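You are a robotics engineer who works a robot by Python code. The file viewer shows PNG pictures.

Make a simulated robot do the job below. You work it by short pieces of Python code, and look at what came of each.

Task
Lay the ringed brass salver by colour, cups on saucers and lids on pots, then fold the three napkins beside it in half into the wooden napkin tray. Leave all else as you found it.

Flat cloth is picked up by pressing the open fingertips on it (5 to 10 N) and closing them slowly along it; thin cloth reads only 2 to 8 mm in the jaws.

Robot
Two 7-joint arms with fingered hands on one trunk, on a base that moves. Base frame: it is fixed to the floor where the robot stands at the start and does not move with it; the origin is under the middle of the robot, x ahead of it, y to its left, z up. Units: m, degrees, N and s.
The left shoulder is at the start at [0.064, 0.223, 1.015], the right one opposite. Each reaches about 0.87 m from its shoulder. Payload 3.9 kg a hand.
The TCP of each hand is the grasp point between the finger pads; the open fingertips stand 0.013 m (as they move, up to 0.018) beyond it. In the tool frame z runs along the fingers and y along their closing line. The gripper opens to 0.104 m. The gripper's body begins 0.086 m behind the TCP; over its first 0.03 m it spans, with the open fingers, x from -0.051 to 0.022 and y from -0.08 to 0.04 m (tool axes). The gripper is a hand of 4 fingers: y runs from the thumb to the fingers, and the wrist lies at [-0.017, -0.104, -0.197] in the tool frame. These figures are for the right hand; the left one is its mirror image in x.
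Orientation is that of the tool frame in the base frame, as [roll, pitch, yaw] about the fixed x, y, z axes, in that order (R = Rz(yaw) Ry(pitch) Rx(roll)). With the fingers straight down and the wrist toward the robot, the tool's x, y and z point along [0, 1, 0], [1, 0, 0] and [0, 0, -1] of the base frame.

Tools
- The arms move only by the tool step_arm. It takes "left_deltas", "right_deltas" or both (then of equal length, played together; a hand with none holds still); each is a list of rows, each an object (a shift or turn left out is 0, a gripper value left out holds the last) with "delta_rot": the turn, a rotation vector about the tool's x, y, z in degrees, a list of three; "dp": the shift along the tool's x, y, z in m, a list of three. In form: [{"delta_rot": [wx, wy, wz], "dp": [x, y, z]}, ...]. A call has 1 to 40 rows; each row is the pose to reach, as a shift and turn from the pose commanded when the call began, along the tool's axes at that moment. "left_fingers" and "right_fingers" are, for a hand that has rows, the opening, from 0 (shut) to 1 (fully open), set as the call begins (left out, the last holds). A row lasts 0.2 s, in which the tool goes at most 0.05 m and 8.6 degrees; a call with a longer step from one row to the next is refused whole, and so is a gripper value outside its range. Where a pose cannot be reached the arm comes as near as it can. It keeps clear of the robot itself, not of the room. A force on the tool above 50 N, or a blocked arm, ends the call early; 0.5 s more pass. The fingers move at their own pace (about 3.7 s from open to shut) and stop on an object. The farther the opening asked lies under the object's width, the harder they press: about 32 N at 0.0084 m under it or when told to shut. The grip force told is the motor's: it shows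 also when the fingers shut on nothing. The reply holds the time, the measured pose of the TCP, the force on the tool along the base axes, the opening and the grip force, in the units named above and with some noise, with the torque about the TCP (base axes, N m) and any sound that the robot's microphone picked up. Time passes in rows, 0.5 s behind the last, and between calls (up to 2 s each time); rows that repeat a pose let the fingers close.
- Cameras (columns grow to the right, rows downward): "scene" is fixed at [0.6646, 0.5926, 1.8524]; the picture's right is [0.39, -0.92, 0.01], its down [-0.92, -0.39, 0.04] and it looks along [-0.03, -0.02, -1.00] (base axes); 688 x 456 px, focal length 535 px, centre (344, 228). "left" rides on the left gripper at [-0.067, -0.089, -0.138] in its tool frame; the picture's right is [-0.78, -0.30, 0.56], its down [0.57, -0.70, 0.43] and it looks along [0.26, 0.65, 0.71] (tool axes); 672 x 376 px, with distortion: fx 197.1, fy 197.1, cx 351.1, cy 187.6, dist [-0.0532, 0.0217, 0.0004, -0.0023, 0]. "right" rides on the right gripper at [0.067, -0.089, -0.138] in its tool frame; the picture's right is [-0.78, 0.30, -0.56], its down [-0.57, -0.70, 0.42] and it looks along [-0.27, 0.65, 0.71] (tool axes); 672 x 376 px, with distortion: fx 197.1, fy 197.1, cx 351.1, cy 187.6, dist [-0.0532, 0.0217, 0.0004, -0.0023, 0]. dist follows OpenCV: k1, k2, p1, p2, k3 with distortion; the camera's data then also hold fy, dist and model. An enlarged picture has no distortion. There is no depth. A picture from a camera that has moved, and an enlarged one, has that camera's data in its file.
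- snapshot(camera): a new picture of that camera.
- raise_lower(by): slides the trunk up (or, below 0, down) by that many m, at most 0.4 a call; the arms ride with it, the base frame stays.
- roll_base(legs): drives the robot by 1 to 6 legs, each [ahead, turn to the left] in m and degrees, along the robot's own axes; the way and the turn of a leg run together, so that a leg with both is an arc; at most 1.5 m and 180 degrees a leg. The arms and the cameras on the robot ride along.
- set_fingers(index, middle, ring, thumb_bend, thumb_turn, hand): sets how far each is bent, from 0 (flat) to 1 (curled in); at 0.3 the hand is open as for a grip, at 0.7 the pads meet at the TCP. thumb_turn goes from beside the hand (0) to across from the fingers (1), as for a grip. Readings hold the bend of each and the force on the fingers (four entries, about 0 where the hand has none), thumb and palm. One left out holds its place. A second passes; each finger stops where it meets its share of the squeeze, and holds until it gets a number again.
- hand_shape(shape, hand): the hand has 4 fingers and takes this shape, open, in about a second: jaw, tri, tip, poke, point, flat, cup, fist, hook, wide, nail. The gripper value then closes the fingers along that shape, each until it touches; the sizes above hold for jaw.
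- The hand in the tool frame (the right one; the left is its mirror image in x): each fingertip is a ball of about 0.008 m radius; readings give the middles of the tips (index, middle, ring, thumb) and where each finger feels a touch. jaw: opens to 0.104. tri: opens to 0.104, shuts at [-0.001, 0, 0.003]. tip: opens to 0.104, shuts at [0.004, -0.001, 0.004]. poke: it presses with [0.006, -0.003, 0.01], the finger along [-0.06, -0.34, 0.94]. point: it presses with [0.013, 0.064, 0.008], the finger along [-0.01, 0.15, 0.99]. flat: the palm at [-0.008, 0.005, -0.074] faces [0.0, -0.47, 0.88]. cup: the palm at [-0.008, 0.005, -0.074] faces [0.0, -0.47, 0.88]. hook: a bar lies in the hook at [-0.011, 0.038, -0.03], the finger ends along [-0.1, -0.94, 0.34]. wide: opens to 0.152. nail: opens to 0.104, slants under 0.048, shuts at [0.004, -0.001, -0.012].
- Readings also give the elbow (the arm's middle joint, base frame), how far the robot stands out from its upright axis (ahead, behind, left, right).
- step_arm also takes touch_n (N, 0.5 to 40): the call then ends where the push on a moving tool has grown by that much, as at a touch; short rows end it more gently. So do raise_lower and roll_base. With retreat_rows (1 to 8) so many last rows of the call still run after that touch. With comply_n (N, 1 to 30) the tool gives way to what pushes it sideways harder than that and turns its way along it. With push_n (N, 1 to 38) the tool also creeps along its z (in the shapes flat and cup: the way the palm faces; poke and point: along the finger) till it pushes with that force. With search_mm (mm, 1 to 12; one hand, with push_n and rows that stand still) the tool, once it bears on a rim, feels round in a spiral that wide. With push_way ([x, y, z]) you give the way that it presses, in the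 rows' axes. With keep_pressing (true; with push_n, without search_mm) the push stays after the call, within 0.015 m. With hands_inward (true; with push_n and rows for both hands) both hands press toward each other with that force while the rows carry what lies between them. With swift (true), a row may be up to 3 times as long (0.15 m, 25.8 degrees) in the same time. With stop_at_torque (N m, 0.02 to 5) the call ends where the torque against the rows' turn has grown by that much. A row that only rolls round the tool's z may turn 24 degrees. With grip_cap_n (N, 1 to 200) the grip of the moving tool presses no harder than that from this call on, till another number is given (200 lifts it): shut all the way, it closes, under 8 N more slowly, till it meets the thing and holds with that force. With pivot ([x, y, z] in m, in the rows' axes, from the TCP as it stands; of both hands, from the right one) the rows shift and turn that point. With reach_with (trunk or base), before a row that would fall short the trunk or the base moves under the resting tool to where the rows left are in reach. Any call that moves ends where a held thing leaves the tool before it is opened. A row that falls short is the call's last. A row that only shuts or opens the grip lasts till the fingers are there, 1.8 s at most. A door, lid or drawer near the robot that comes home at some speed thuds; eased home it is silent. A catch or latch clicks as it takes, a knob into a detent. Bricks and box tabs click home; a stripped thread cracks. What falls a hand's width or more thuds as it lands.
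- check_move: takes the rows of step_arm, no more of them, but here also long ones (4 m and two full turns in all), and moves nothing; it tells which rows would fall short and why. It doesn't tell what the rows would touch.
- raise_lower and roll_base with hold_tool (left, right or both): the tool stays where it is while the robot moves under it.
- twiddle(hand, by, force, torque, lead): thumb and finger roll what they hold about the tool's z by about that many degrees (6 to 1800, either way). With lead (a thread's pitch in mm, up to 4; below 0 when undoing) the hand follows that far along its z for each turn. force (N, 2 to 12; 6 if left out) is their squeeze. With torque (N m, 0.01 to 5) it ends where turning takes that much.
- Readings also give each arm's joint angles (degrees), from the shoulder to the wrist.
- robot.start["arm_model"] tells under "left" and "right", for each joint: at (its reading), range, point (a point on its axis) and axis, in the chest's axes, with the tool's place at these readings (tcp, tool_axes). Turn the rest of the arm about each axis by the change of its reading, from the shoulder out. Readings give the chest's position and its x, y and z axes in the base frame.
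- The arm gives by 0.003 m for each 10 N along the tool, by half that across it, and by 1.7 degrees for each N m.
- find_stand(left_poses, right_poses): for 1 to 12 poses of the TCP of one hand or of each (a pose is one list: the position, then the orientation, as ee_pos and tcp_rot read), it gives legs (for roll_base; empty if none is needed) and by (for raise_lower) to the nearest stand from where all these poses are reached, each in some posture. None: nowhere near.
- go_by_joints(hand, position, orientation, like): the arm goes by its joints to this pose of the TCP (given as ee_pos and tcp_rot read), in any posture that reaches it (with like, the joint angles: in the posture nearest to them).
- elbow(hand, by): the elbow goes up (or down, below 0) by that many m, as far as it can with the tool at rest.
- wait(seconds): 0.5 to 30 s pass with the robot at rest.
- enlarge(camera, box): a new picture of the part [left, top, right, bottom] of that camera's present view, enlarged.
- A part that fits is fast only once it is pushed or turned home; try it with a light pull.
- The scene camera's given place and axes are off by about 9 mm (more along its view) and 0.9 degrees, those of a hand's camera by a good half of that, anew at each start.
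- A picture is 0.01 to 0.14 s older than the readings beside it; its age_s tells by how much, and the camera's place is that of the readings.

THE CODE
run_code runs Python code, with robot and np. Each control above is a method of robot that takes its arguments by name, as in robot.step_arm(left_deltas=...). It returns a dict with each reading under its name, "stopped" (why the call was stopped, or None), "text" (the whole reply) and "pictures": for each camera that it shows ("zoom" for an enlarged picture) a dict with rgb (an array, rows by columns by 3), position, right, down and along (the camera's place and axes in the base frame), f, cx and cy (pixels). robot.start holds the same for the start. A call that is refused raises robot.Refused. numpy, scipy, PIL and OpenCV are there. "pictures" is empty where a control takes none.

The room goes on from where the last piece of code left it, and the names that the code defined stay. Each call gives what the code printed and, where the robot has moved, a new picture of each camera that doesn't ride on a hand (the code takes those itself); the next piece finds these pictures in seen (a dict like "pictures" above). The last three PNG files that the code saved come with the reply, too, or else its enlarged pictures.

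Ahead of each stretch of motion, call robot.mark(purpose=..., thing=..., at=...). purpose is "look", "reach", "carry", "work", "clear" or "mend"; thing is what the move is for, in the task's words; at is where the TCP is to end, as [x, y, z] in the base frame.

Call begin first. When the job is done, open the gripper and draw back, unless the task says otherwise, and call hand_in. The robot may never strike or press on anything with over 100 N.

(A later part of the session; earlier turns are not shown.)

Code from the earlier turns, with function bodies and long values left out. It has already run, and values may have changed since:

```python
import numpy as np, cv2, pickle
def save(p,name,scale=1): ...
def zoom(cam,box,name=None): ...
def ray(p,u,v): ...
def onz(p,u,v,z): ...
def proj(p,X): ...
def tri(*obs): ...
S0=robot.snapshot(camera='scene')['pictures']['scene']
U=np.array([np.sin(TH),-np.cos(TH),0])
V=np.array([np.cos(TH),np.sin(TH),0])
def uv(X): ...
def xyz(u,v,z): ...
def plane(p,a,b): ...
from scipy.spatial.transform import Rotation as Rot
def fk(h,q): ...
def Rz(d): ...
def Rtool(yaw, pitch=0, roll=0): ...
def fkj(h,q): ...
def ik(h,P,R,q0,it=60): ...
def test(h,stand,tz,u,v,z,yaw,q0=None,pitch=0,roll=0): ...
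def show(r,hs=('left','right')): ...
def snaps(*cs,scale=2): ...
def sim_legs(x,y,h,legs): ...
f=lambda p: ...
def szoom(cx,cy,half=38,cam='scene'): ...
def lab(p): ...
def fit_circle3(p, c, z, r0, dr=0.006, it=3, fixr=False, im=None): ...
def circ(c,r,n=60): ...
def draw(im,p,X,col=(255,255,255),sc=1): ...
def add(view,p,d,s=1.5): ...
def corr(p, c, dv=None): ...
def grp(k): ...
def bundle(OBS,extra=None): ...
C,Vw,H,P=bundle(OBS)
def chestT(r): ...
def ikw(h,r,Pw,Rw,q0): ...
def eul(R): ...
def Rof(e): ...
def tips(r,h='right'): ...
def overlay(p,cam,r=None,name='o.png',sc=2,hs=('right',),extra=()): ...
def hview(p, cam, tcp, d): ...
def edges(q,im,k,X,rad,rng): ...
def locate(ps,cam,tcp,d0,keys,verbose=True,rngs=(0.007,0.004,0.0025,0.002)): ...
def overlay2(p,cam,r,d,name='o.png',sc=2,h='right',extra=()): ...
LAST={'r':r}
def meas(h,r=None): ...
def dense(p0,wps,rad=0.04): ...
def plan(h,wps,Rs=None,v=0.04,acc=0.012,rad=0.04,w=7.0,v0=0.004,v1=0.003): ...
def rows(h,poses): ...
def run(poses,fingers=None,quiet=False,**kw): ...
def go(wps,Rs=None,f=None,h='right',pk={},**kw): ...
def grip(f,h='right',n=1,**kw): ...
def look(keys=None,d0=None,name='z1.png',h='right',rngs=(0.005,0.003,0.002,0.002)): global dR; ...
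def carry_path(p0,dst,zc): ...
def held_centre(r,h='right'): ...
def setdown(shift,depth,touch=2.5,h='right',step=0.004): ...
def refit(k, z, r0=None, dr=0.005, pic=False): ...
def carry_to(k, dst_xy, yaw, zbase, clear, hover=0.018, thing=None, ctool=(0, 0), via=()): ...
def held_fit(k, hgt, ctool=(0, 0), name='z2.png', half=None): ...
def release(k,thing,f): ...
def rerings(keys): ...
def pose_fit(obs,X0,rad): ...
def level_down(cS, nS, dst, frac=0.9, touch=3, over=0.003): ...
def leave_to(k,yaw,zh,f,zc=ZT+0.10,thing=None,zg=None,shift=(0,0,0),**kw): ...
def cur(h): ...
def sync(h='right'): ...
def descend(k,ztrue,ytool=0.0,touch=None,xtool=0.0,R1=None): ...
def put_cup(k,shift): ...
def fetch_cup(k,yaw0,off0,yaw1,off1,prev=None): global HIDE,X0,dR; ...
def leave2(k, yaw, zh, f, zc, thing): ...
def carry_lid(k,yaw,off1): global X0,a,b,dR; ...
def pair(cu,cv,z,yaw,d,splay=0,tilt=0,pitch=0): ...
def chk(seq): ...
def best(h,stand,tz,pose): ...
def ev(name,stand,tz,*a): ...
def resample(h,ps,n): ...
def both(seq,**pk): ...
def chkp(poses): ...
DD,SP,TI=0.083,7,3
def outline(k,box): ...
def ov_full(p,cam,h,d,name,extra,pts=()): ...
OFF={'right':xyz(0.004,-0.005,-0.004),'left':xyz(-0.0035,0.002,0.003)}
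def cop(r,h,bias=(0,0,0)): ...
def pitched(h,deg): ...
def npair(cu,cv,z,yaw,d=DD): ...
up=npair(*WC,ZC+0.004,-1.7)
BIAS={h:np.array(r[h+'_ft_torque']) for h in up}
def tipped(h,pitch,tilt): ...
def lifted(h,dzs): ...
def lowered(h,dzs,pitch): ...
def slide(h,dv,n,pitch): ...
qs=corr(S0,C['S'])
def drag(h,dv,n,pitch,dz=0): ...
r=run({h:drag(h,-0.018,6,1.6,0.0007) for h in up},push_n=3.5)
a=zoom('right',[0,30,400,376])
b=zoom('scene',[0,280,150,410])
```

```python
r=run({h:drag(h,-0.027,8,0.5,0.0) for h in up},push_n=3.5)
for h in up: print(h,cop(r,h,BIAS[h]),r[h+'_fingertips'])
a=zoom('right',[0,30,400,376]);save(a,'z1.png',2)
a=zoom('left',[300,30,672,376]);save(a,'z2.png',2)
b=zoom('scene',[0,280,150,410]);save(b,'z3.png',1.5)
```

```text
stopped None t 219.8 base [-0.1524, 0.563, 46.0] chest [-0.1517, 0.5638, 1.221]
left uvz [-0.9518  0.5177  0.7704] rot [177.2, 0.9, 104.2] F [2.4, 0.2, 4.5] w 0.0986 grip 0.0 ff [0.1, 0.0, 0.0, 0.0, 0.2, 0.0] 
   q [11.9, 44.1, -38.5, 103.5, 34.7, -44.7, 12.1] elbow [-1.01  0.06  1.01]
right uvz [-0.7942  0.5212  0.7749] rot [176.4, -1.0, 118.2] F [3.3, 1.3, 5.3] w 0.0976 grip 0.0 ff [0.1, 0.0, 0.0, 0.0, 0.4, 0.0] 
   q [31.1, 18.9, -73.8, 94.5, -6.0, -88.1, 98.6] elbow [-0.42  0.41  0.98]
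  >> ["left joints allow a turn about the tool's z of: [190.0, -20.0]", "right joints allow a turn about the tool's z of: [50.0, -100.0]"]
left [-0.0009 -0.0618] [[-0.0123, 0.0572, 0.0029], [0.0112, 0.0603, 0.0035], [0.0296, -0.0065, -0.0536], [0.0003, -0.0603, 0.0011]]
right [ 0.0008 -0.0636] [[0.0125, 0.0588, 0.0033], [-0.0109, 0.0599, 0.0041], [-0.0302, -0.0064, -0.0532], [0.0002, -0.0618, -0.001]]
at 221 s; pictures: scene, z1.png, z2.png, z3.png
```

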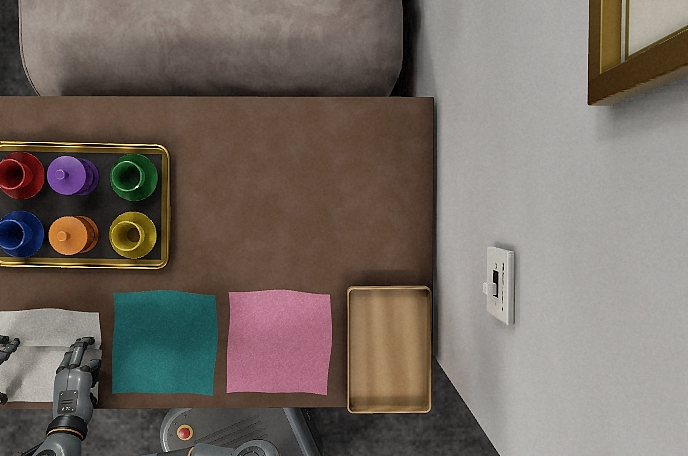

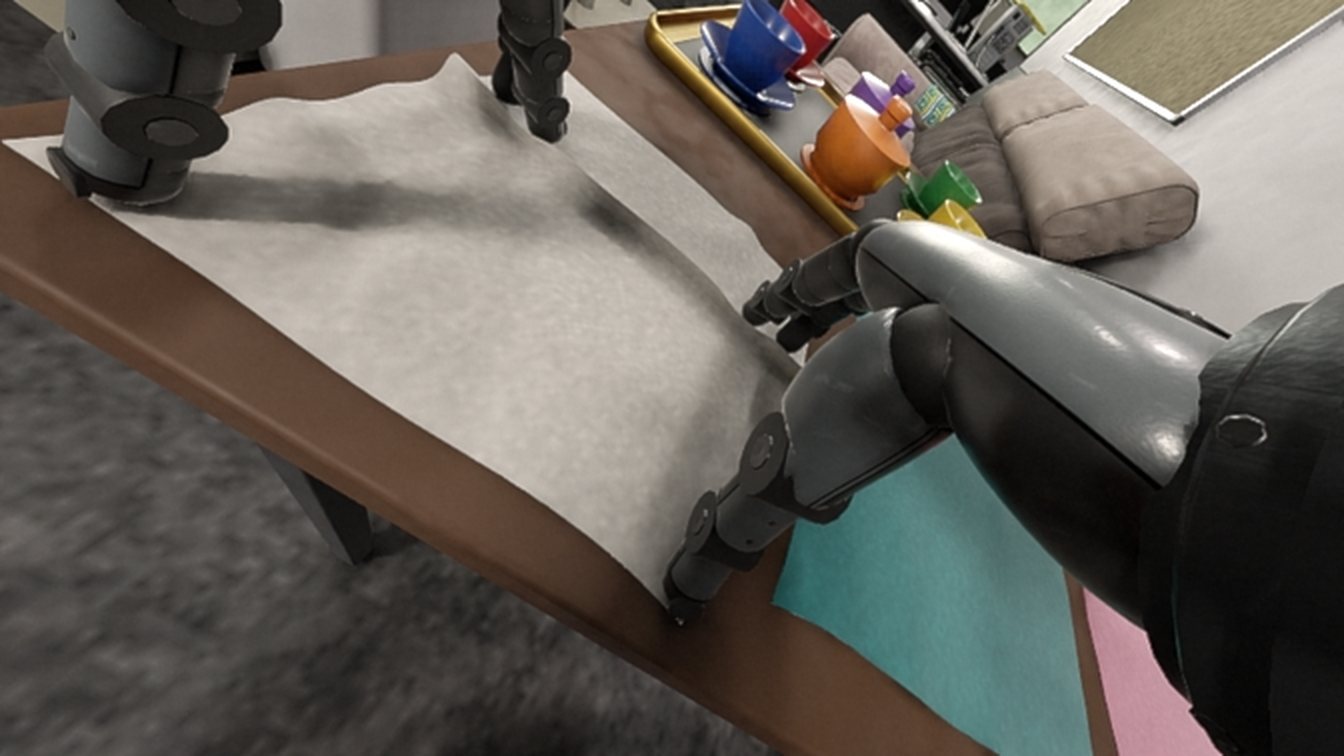

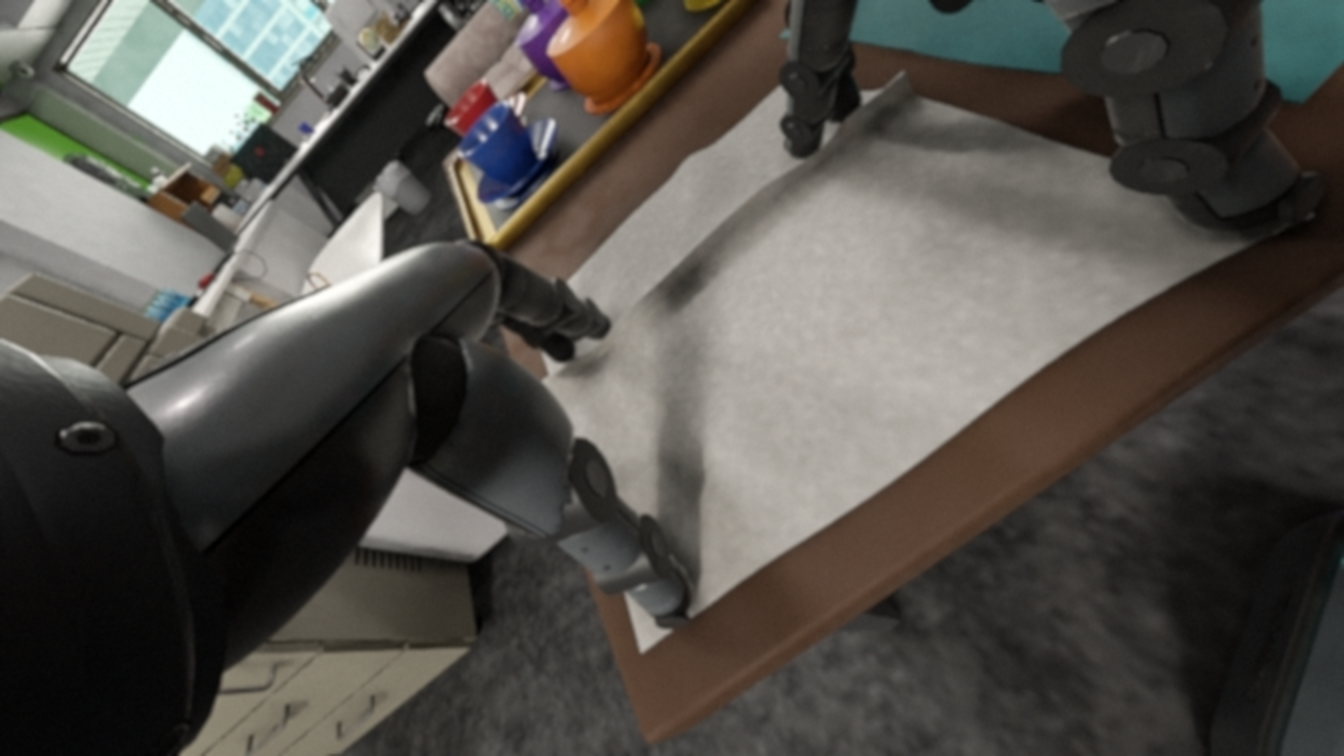

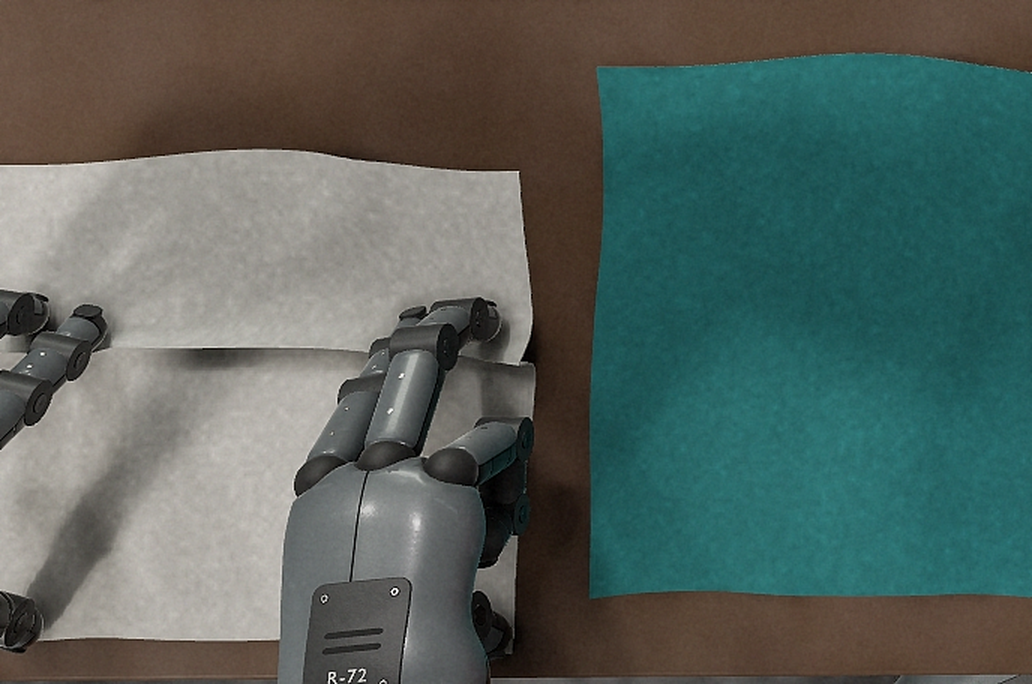

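```python
TI=1.2;PIT={'right':0.8,'left':0.0}   # hand level with the table
def npair(cu,cv,z,yaw,d=DD,pitch=0):
    pp=pair(cu,cv,z,yaw,d,SP,TI);return {h:(p-OFF[h],R@Rot.from_euler('x',-PIT[h]-pitch,degrees=True).as_matrix()) for h,(p,R) in pp.items()}
ZP=0.7735   # true TCP height, open hand, pads on the cloth
poses=both([npair(-0.873,0.523,ZP+0.008,-1.7,pitch=1),npair(-0.873,0.535,ZP+0.008,-1.7,pitch=-1),npair(-0.873,0.537,ZP+0.002,-1.7,pitch=-1.5)],v=0.008,acc=0.006,rad=0.004)
r=run(poses,quiet=True)
def shove(h,dv,n,hold=3):
    p,R=cur(h);return [(p,R)]*hold+[(p+V*dv*(i+1)/n,R) for i in range(n)]
r=run({h:shove(h,0.027,7) for h in up},push_n=3)
for h in up: print(h,cop(r,h,BIAS[h]),r[h+'_fingertips'])
a=zoom('right',[0,30,400,376]);save(a,'z1.png',2)
b=zoom('scene',[0,280,150,410]);save(b,'z3.png',1.5)
```

```text
>> ["left joints allow a turn about the tool's z of: [120.0, -20.0]", "right joints allow a turn about the tool's z of: [50.0, -90.0]"]
stopped None t 226.6 base [-0.1524, 0.563, 46.0] chest [-0.1532, 0.5635, 1.2208]
left uvz [-0.9518  0.5642  0.7711] rot [-178.8, 1.1, 104.3] F [-2.0, -1.0, 3.5] w 0.0986 grip 0.0 ff [0.0, 0.0, 0.0, 0.0, 0.0, 0.0] 
   q [22.6, 38.7, -41.4, 93.1, 38.8, -49.8, 10.7] elbow [-1.01  0.12  1.01]
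right uvz [-0.7954  0.5652  0.778 ] rot [-179.8, -1.2, 118.4] F [-1.9, -0.9, 3.5] w 0.095 grip 0.1 ff [0.1, 0.1, 0.1, 0.0, 0.1, 0.1] 
   q [33.5, 19.7, -68.1, 90.6, 1.0, -83.5, 92.8] elbow [-0.42  0.42  1.  ]
  >> ["left joints allow a turn about the tool's z of: [90.0, -20.0]", "right joints allow a turn about the tool's z of: [50.0, -90.0]"]
left [0.0153 0.0581] [[-0.0123, 0.0572, 0.0029], [0.0109, 0.0599, 0.0023], [0.0296, -0.0065, -0.0536], [0.0003, -0.0603, 0.0011]]
right [-0.0134  0.0554] [[0.0125, 0.0588, 0.0033], [-0.0109, 0.0599, 0.0041], [-0.0302, -0.0064, -0.0532], [0.0011, -0.0614, 0.0008]]
at 227 s; pictures: scene, z1.png, z3.png
```

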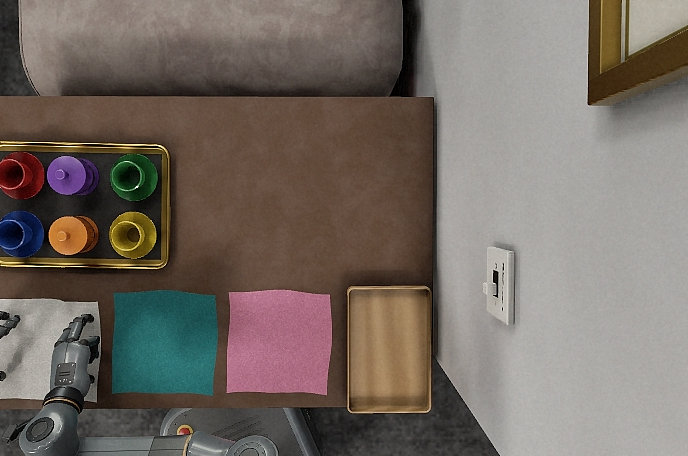

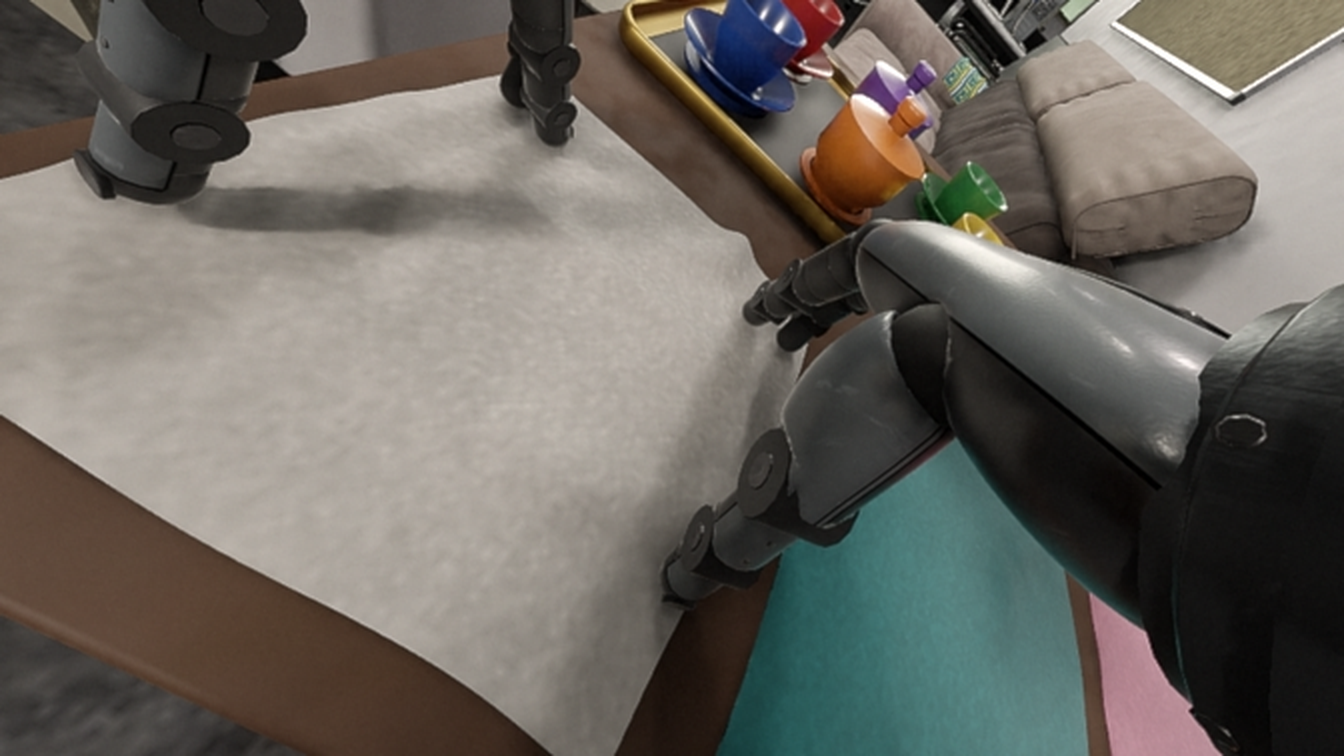

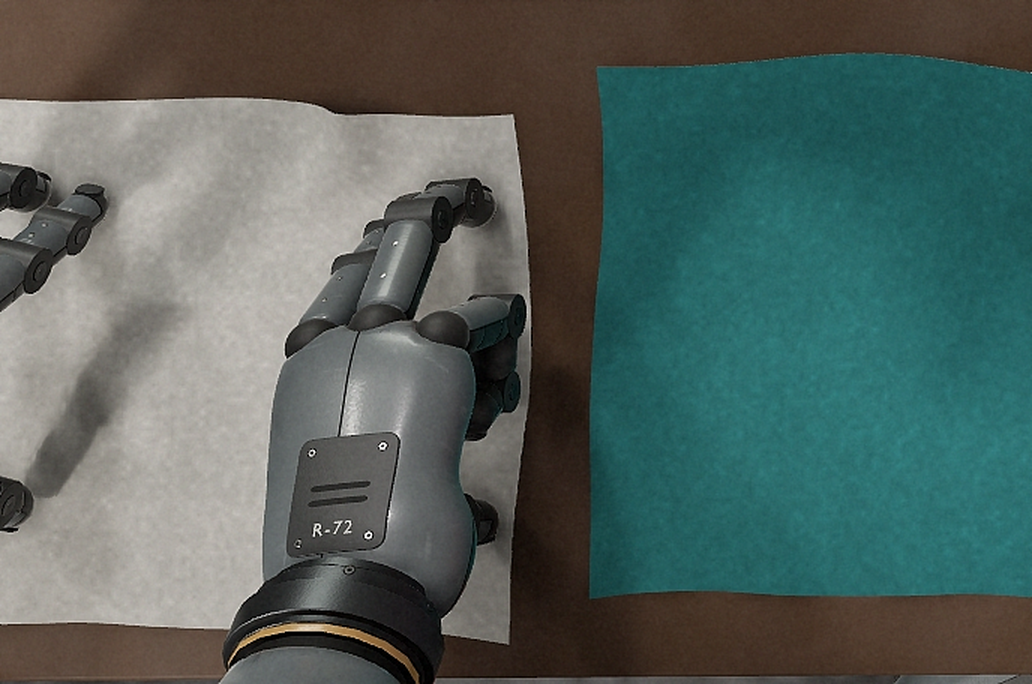

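```python
qb=corr(b,C['S'])
for px in [(50,101),(50,624),(480,116),(480,641),(530,365)]: print(uv(onz(qb,px[0]/1.5,px[1]/1.5,0.7635)))
cl=(uv(onz(qb,50/1.5,101/1.5,0.7635))+uv(onz(qb,50/1.5,624/1.5,0.7635)))/2;cr_=(uv(onz(qb,480/1.5,116/1.5,0.7635))+uv(onz(qb,480/1.5,641/1.5,0.7635)))/2
yawN=np.degrees(np.arctan2(cr_[1]-cl[1],cr_[0]-cl[0]));vc=(cl[1]+cr_[1])/2;print(cl,cr_,yawN,vc)
robot.mark(purpose='work',thing='white napkin',at=npair(-0.873,vc+0.062,ZP,yawN)['right'][0].tolist())
vt=vc-0.022+0.060
poses=both([npair(-0.874,0.566,ZP+0.011,yawN,d=0.081,pitch=-0.5),npair(-0.874,vt,ZP+0.011,yawN,d=0.081,pitch=2),npair(-0.874,vt,ZP+0.004,yawN,d=0.081,pitch=3)],v=0.012,acc=0.008,rad=0.005)
r=run(poses,quiet=True)
r=run({h:shove(h,0.025,7) for h in up},push_n=3.5)
for h in up: print(h,cop(r,h,BIAS[h]),r[h+'_fingertips'])
a=zoom('right',[0,30,400,376]);save(a,'z1.png',2)
b=zoom('scene',[0,280,150,410]);save(b,'z3.png',1.5)
```

```text
[-0.9517  0.6609  0.7635]
[-0.9571  0.4559  0.7635]
[-0.7864  0.6542  0.7635]
[-0.7906  0.4479  0.7635]
[-0.769   0.5566  0.7635]
[-0.9544  0.5584  0.7635] [-0.7885  0.551   0.7635] -2.548453320279455 0.5547131863098376
  >> ["left joints allow a turn about the tool's z of: [80.0, -20.0]", "right joints allow a turn about the tool's z of: [50.0, -90.0]"]
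stopped None t 231.2 base [-0.1524, 0.563, 46.0] chest [-0.1525, 0.5637, 1.2208]
left uvz [-0.9505  0.6192  0.7681] rot [177.2, 1.4, 103.3] F [0.1, -0.4, 1.1] w 0.0989 grip 0.1 ff [0.0, 0.0, 0.0, 0.0, 0.0, 0.0] 
   q [29.3, 32.9, -42.5, 81.3, 41.7, -43.9, 6.0] elbow [-0.99  0.16  1.01]
right uvz [-0.7983  0.6184  0.7773] rot [176.7, -1.2, 117.5] F [-2.6, -1.3, 3.8] w 0.0922 grip 0.0 ff [0.1, 0.0, 0.0, 0.0, 0.2, 0.1] 
   q [36.5, 19.0, -66.4, 82.9, 0.2, -78.1, 92.1] elbow [-0.43  0.43  1.  ]
  >> ["left joints allow a turn about the tool's z of: [60.0, -20.0]", "right joints allow a turn about the tool's z of: [50.0, -80.0]"]
left [ 0.0238 -0.0421] [[-0.0123, 0.0572, 0.0029], [0.0106, 0.0599, 0.0046], [0.0296, -0.0065, -0.0536], [-0.0001, -0.0643, -0.0022]]
right [-0.0027 -0.0485] [[0.0125, 0.0588, 0.0033], [-0.0109, 0.0599, 0.0041], [-0.0302, -0.0064, -0.0532], [0.0003, -0.0582, 0.0006]]
at 232 s; pictures: scene, z1.png, z3.png
```

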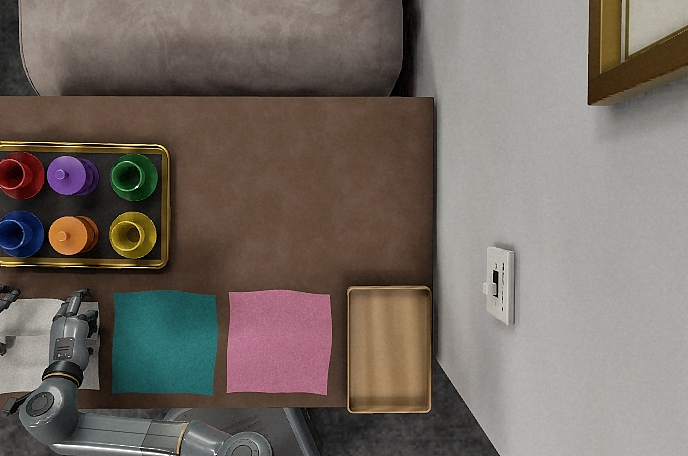

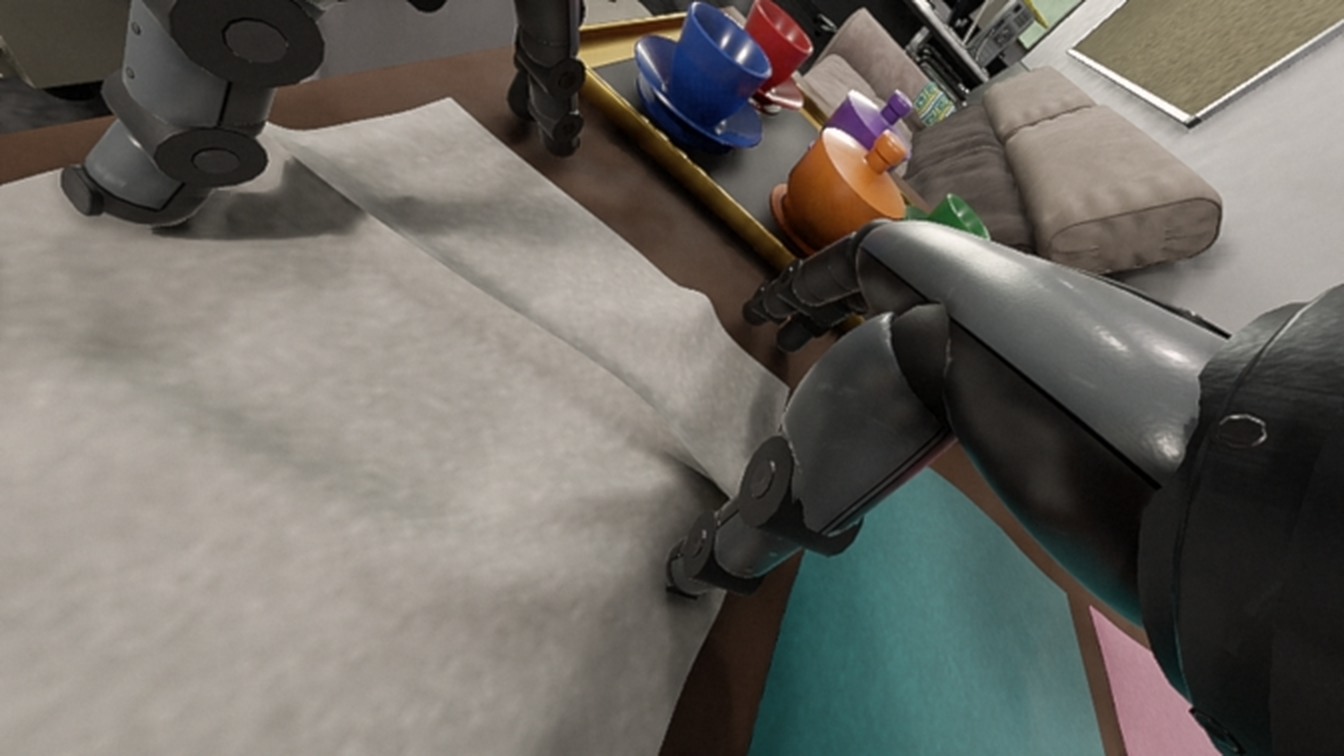

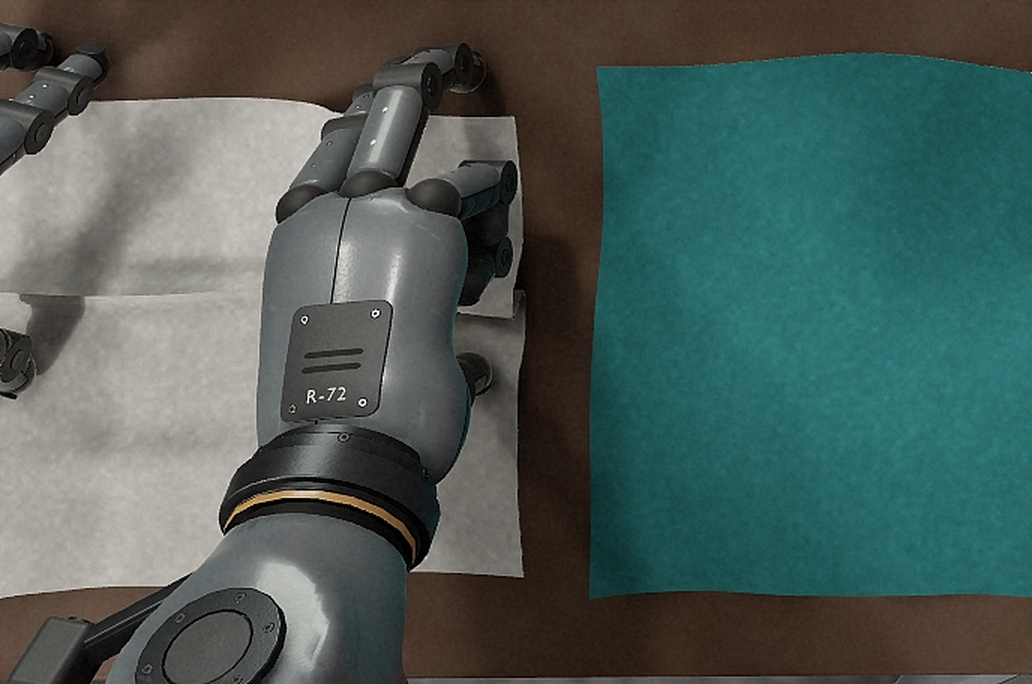

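```python
robot.mark(purpose='mend',thing='white napkin',at=(meas('right')[0]-V*0.03).tolist())
r=run({h:shove(h,-0.032,8,hold=0) for h in up},push_n=3)
for h in up: print(h,cop(r,h,BIAS[h]),r[h+'_fingertips'])
a=zoom('right',[0,30,400,376]);save(a,'z1.png',2)
b=zoom('scene',[0,280,150,410]);save(b,'z3.png',1.5)
```

```text
stopped None t 233.9 base [-0.1524, 0.563, 46.0] chest [-0.1519, 0.5639, 1.2208]
left uvz [-0.9505  0.5883  0.768 ] rot [177.3, 1.3, 103.3] F [1.9, 0.7, 3.8] w 0.0989 grip 0.0 ff [0.0, 0.1, 0.0, 0.1, 0.1, 0.0] 
   q [24.0, 36.4, -41.4, 88.7, 39.6, -44.7, 7.8] elbow [-1.    0.13  1.01]
right uvz [-0.7975  0.5891  0.7787] rot [176.5, -1.2, 117.5] F [2.8, 1.5, 4.0] w 0.0902 grip 0.0 ff [0.0, 0.0, 0.1, 0.0, 0.0, 0.1] 
   q [34.0, 18.8, -67.5, 87.1, -2.6, -81.7, 93.4] elbow [-0.43  0.42  0.99]
  >> ["left joints allow a turn about the tool's z of: [80.0, -20.0]", "right joints allow a turn about the tool's z of: [50.0, -90.0]"]
left [-0.0015 -0.0605] [[-0.0123, 0.0572, 0.0029], [0.0106, 0.0599, 0.0046], [0.0296, -0.0065, -0.0536], [0.0011, -0.0625, -0.0008]]
right [ 0.0052 -0.063 ] [[0.0125, 0.0588, 0.0033], [-0.0109, 0.0599, 0.0041], [-0.0302, -0.0064, -0.0532], [0.0018, -0.0516, 0.0016]]
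at 234 s; pictures: scene, z1.png, z3.png
```

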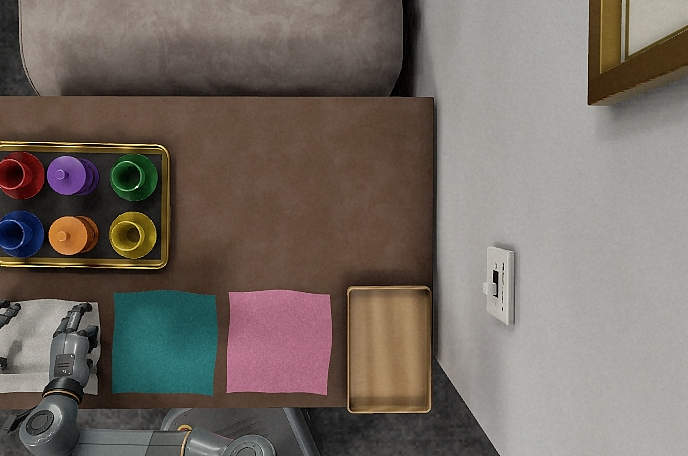

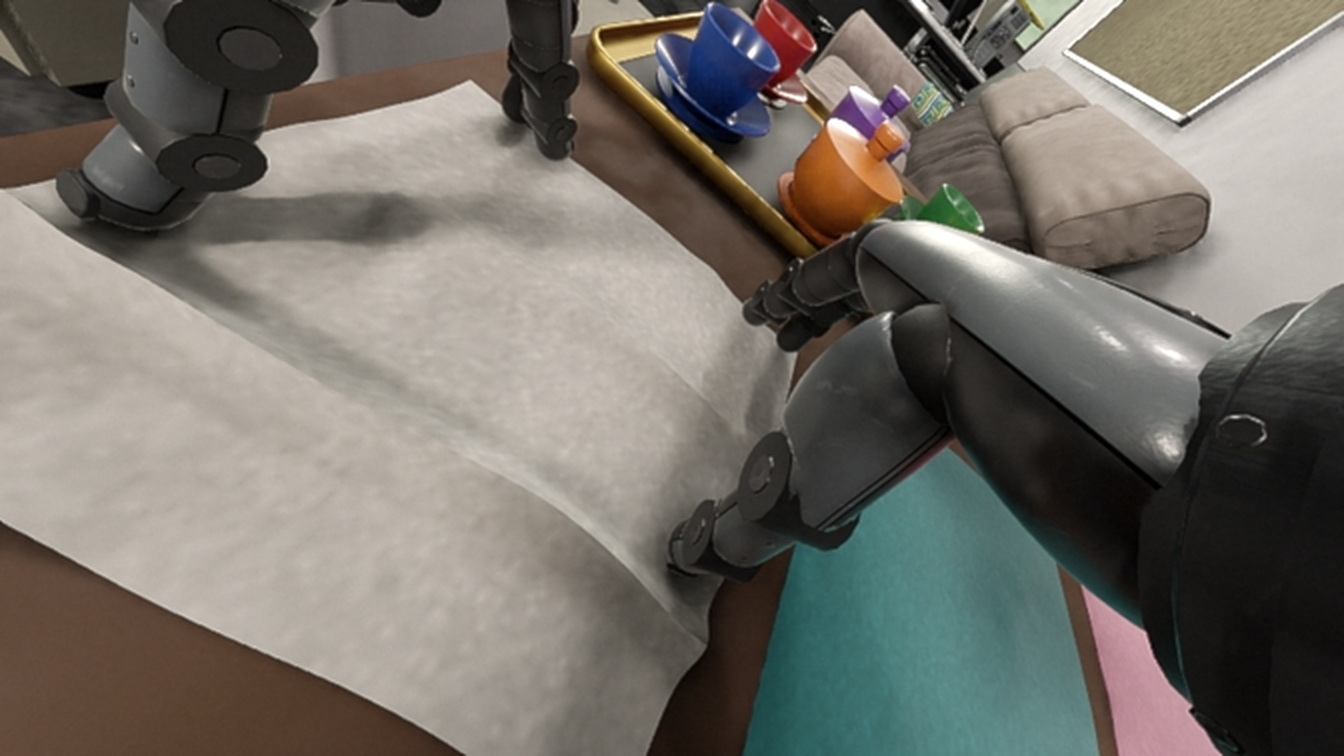

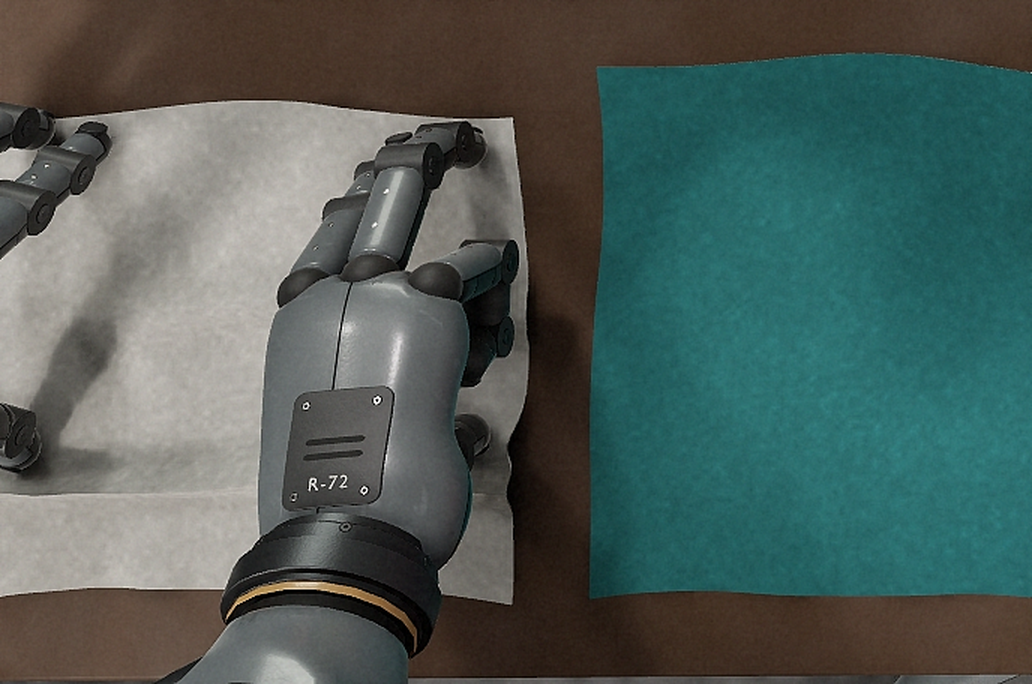

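```python
p=zoom('scene',[0,200,300,456])
```

```text
at 236 s; pictures: 466_zoom.png
```

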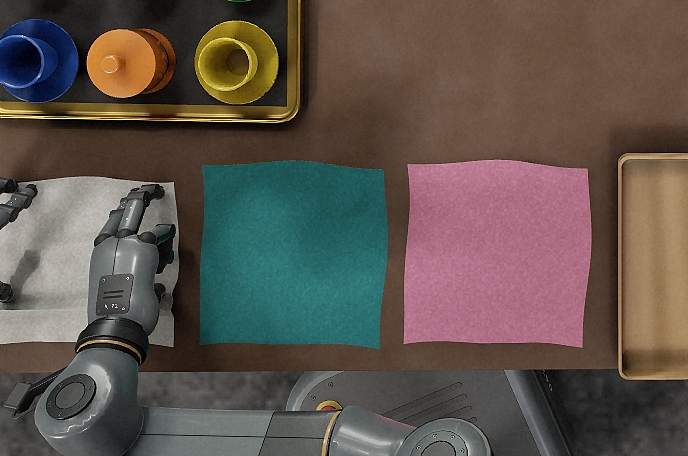

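```python
ps=snaps('scene')
p=zoom('scene',[0,280,150,410],'a.png')
p=zoom('right',[0,30,400,376],'b.png')
p=zoom('left',[300,30,672,376],'c.png')
show(LAST['r'],['left','right'])
```

```text
stopped None t 233.9 base [-0.1524, 0.563, 46.0] chest [-0.1519, 0.5639, 1.2208]
left uvz [-0.9505  0.5883  0.768 ] rot [177.3, 1.3, 103.3] F [1.9, 0.7, 3.8] w 0.0989 grip 0.0 ff [0.0, 0.1, 0.0, 0.1, 0.1, 0.0] 
   q [24.0, 36.4, -41.4, 88.7, 39.6, -44.7, 7.8] elbow [-1.    0.13  1.01]
right uvz [-0.7975  0.5891  0.7787] rot [176.5, -1.2, 117.5] F [2.8, 1.5, 4.0] w 0.0902 grip 0.0 ff [0.0, 0.0, 0.1, 0.0, 0.0, 0.1] 
   q [34.0, 18.8, -67.5, 87.1, -2.6, -81.7, 93.4] elbow [-0.43  0.42  0.99]
at 240 s; pictures: a.png, b.png, c.png
```

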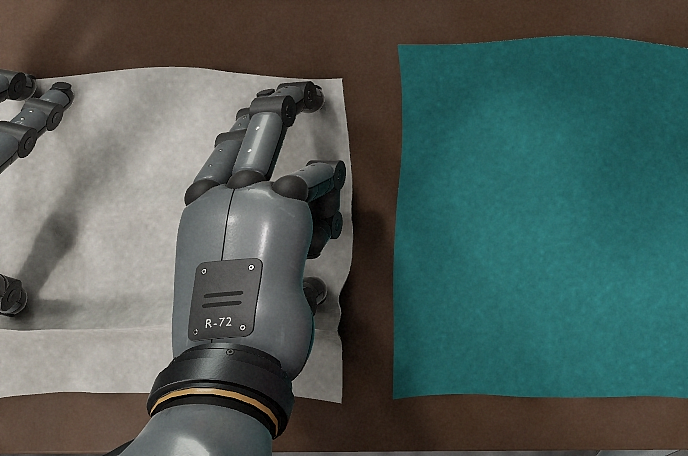

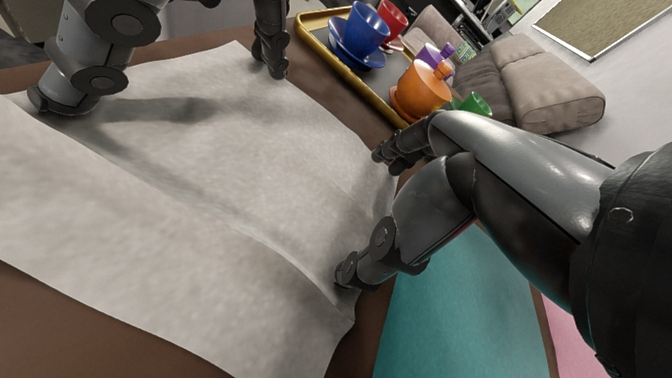

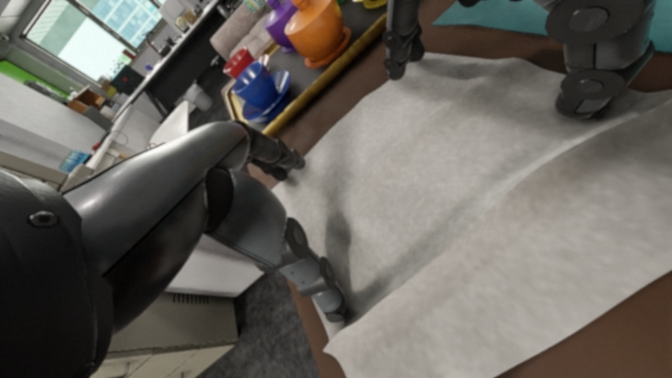

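```python
robot.mark(purpose='mend',thing='white napkin',at=xyz(-0.873,0.603,0.774).tolist())
a=npair(-0.873,0.584,ZP+0.008,0,d=0.079,pitch=0);b=npair(-0.873,0.580,ZP+0.003,0,d=0.079,pitch=-1.5)
poses={h:[((cur(h)[0]+a[h][0])/2+[0,0,0.003],a[h][1]),a[h],b[h]] for h in a}
for h in a: print(h,uv(cur(h)[0]),[uv(p) for p,R in poses[h]])
r=run(poses)
for h in a: print(h,[uv(t+OFF[h]) for t in tips(r,h)])
p=zoom('scene',[0,280,150,410],'a.png')
```

```text
left [-0.9508  0.5873  0.7665] [array([-0.9496,  0.5847,  0.7755]), array([-0.9485,  0.582 ,  0.7785]), array([-0.9485,  0.578 ,  0.7735])]
right [-0.7976  0.5869  0.7772] [array([-0.7978,  0.588 ,  0.7844]), array([-0.798 ,  0.589 ,  0.7855]), array([-0.798 ,  0.585 ,  0.7805])]
stopped None t 240.7 base [-0.1524, 0.563, 46.0] chest [-0.1516, 0.5644, 1.2207]
left uvz [-0.9485  0.5787  0.7724] rot [-178.5, 1.3, 106.1] F [-0.2, -0.5, 0.2] w 0.1002 grip 0.1 ff [0.0, 0.1, 0.1, 0.1, 0.1, 0.1] 
   q [24.2, 36.3, -41.3, 90.7, 37.1, -51.0, 12.6] elbow [-1.    0.13  1.01]
right uvz [-0.7984  0.5858  0.7802] rot [-179.3, -1.1, 119.9] F [0.2, 0.3, 0.2] w 0.0979 grip 0.0 ff [0.0, 0.0, 0.0, 0.1, 0.0, 0.0] 
   q [34.3, 19.4, -65.6, 88.4, 2.5, -81.0, 88.9] elbow [-0.42  0.42  1.  ]
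  >> ["left joints allow a turn about the tool's z of: [90.0, -10.0]", "right joints allow a turn about the tool's z of: [40.0, -80.0]"]
left [array([-0.9328,  0.6359,  0.7713]), array([-0.9552,  0.6413,  0.769 ]), array([-0.9832,  0.5793,  0.8285]), array([-0.9603,  0.5215,  0.7757])]
right [array([-0.8139,  0.6376,  0.7724]), array([-0.7908,  0.6415,  0.7712]), array([-0.7627,  0.5789,  0.8289]), array([-0.7869,  0.5222,  0.7754])]
at 241 s; pictures: scene, a.png
```

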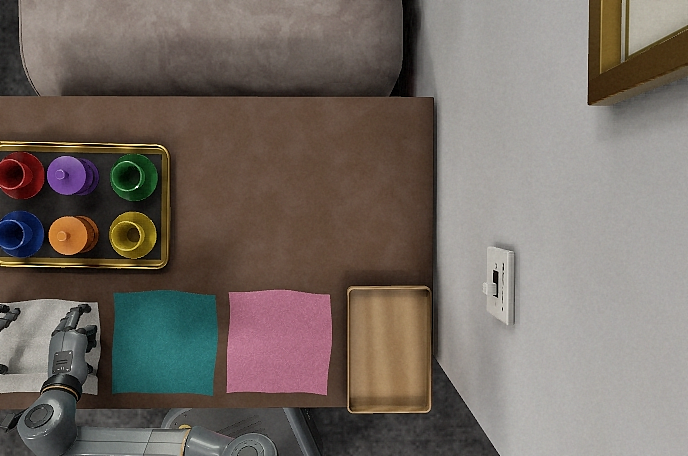

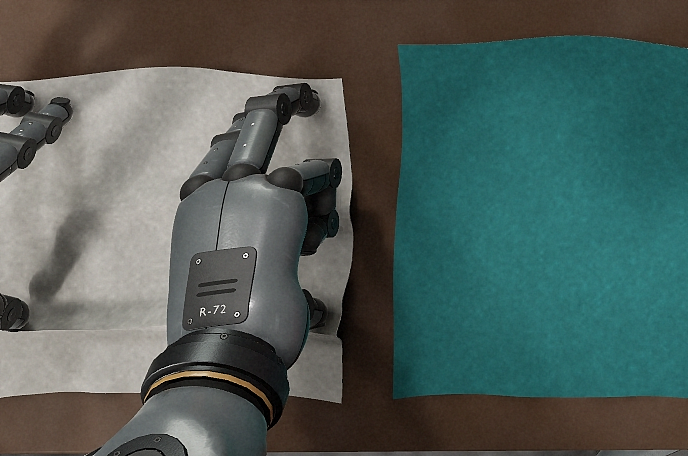

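```python
r=run({h:shove(h,0.021,6,hold=4) for h in up},push_n=3)
p=zoom('scene',[0,280,150,410],'a.png')
p=zoom('right',[0,30,400,376],'b.png')
p=zoom('left',[300,30,672,376],'c.png')
for h in a: print(h,[uv(t+OFF[h]) for t in tips(r,h)])
```

```text
stopped None t 243.0 base [-0.1524, 0.563, 46.0] chest [-0.1526, 0.5635, 1.221]
left uvz [-0.9484  0.5981  0.7713] rot [-178.9, 1.2, 106.1] F [-1.7, -0.6, 2.2] w 0.1002 grip 0.1 ff [0.0, 0.1, 0.1, 0.0, 0.0, 0.0] 
   q [27.4, 33.8, -42.0, 85.8, 37.8, -49.9, 11.5] elbow [-0.99  0.15  1.01]
right uvz [-0.7986  0.6049  0.7786] rot [-179.6, -1.0, 120.0] F [-1.9, -1.0, 3.1] w 0.0986 grip 0.1 ff [0.0, 0.0, 0.0, 0.0, 0.1, 0.0] 
   q [35.5, 19.2, -64.7, 85.2, 3.3, -78.6, 87.7] elbow [-0.43  0.43  1.  ]
  >> ["left joints allow a turn about the tool's z of: [70.0, -10.0]", "right joints allow a turn about the tool's z of: [40.0, -80.0]"]
left [array([-0.9327,  0.6553,  0.7706]), array([-0.9551,  0.6607,  0.7683]), array([-0.983 ,  0.5984,  0.8274]), array([-0.9602,  0.5409,  0.7742])]
right [array([-0.8143,  0.6567,  0.7711]), array([-0.7912,  0.6607,  0.7699]), array([-0.763 ,  0.5977,  0.8273]), array([-0.787 ,  0.5413,  0.7735])]
at 243 s; pictures: scene, a.png, b.png, c.png
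```

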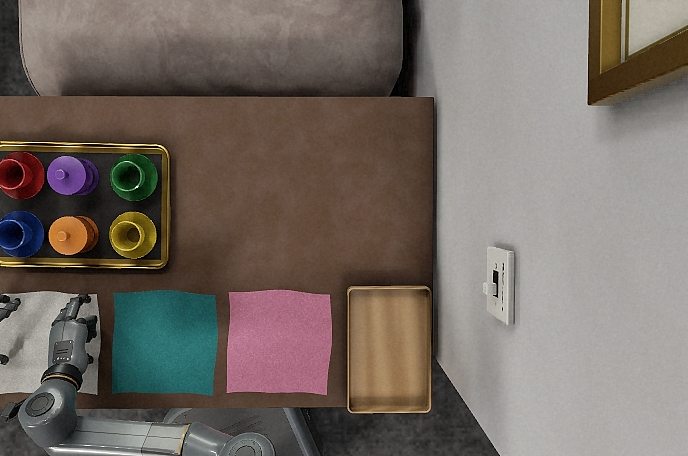

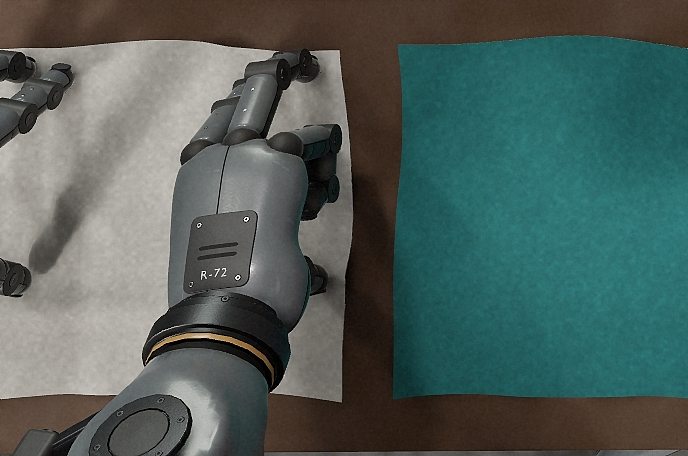

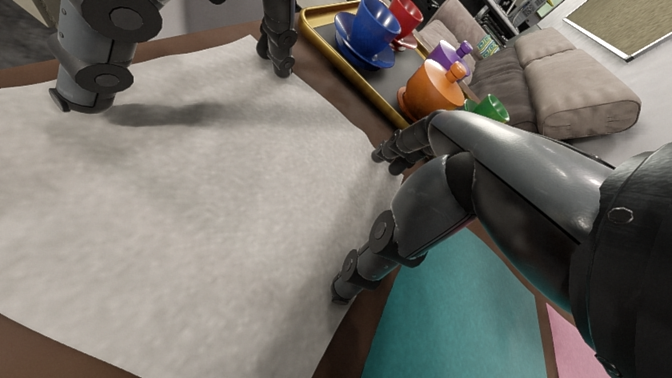

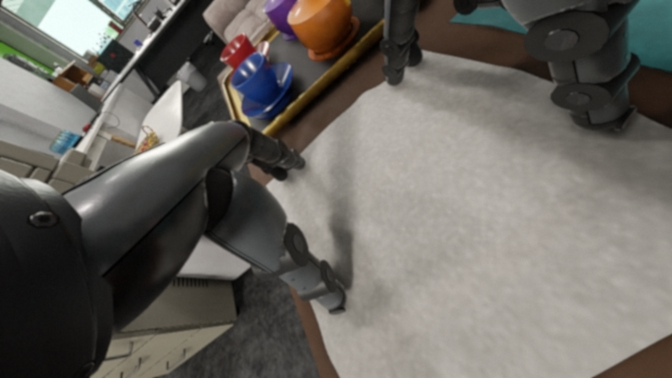

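```python
q=corr(zoom('scene',[0,280,150,410]),C['S'])
for n,px in dict(TR=(340,51),BR=(342,401),TL=(5,49),BL=(5,399),Tm=(170,40),Bm=(60,393),tTL=(399,45),tBL=(394,397)).items(): print(n,uv(onz(q,*px,0.7635)))
print(uv(q['position']))
```

```text
TR [-0.7745  0.6695  0.7635]
BR [-0.7774  0.4634  0.7635]
TL [-0.9678  0.6717  0.7635]
BL [-0.9732  0.4661  0.7635]
Tm [-0.8725  0.6765  0.7635]
Bm [-0.9413  0.4694  0.7635]
tTL [-0.7403  0.6729  0.7635]
tBL [-0.7471  0.4655  0.7635]
[-0.2835  0.8438  1.8552]
at 243 s; pictures: 485_zoom.png
```

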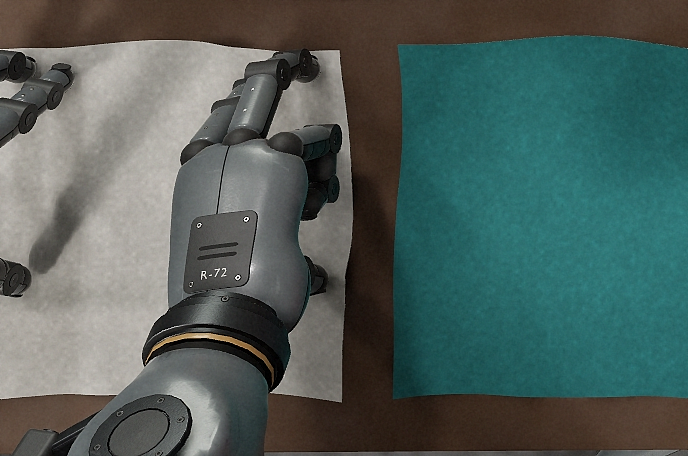

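```python
robot.mark(purpose='reach',thing='white napkin',at=xyz(-0.873,0.568,0.774).tolist())
a=npair(-0.873,0.596,ZP+0.008,-0.3,d=0.08,pitch=-0.7);b=npair(-0.873,0.572,ZP+0.008,-0.7,d=0.08);c=npair(-0.873,0.568,ZP+0.003,-0.7,d=0.08)
poses=both([a,b,c],rad=0.006,v=0.02)
r=run(poses,quiet=True);show(r,up)
F0={h:np.array(r[h+'_force']) for h in up};T0={h:np.array(r[h+'_ft_torque']) for h in up};print(T0,BIAS)
r=run({h:[cur(h)]*5 for h in up},push_n=4)
for h in up: print(h,cop(r,h,T0[h]),[uv(t+OFF[h]) for t in tips(r,h)])
p=zoom('scene',[0,280,150,410],'a.png')
```

```text
>> ["left joints allow a turn about the tool's z of: [100.0, -20.0]", "right joints allow a turn about the tool's z of: [40.0, -90.0]"]
stopped None t 244.3 base [-0.1524, 0.563, 46.0] chest [-0.1522, 0.5642, 1.2209]
left uvz [-0.9499  0.5675  0.7736] rot [-179.8, 1.1, 105.2] F [-0.2, -0.2, 0.2] w 0.0998 grip 0.1 ff [0.0, 0.0, 0.0, 0.1, 0.0, 0.1] 
   q [21.8, 37.9, -40.6, 93.6, 36.9, -49.6, 11.8] elbow [-1.    0.12  1.01]
right uvz [-0.7969  0.5722  0.7797] rot [179.2, -1.4, 119.3] F [-0.1, 0.2, -0.1] w 0.0989 grip 0.1 ff [0.0, 0.0, 0.0, 0.0, 0.0, 0.1] 
   q [32.3, 19.0, -66.4, 90.1, -1.1, -82.3, 90.7] elbow [-0.42  0.41  0.99]
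{'left': array([ 0.01, -0.02,  0.  ]), 'right': array([ 0.  , -0.02, -0.04])} {'left': array([ 0.01, -0.03,  0.  ]), 'right': array([-0.02, -0.01, -0.04])}
stopped None t 245.6 base [-0.1524, 0.563, 46.0] chest [-0.1529, 0.5634, 1.2211]
left uvz [-0.9498  0.5674  0.7694] rot [179.7, 0.9, 105.3] F [-0.9, 0.0, 4.4] w 0.1002 grip 0.1 ff [0.0, 0.2, 0.1, 0.0, 0.0, 0.1] 
   q [21.4, 37.6, -40.7, 93.0, 36.3, -48.5, 11.7] elbow [-1.    0.12  1.01]
right uvz [-0.7974  0.5719  0.7767] rot [178.8, -1.4, 119.3] F [0.3, 0.1, 2.6] w 0.0989 grip 0.1 ff [0.0, 0.1, 0.0, 0.0, 0.1, 0.0] 
   q [32.3, 18.8, -66.7, 89.3, -1.8, -81.7, 91.0] elbow [-0.42  0.41  0.99]
  >> ["left joints allow a turn about the tool's z of: [90.0, -20.0]", "right joints allow a turn about the tool's z of: [40.0, -90.0]"]
left [0.0129 0.065 ] [array([-0.9334,  0.6245,  0.77  ]), array([-0.9564,  0.6297,  0.769 ]), array([-0.9844,  0.5668,  0.8255]), array([-0.9624,  0.5103,  0.7709])]
right [-0.0104  0.0411] [array([-0.8123,  0.6241,  0.7709]), array([-0.7892,  0.6277,  0.7696]), array([-0.7613,  0.5629,  0.825 ]), array([-0.7866,  0.5083,  0.77  ])]
at 246 s; pictures: scene, a.png
```

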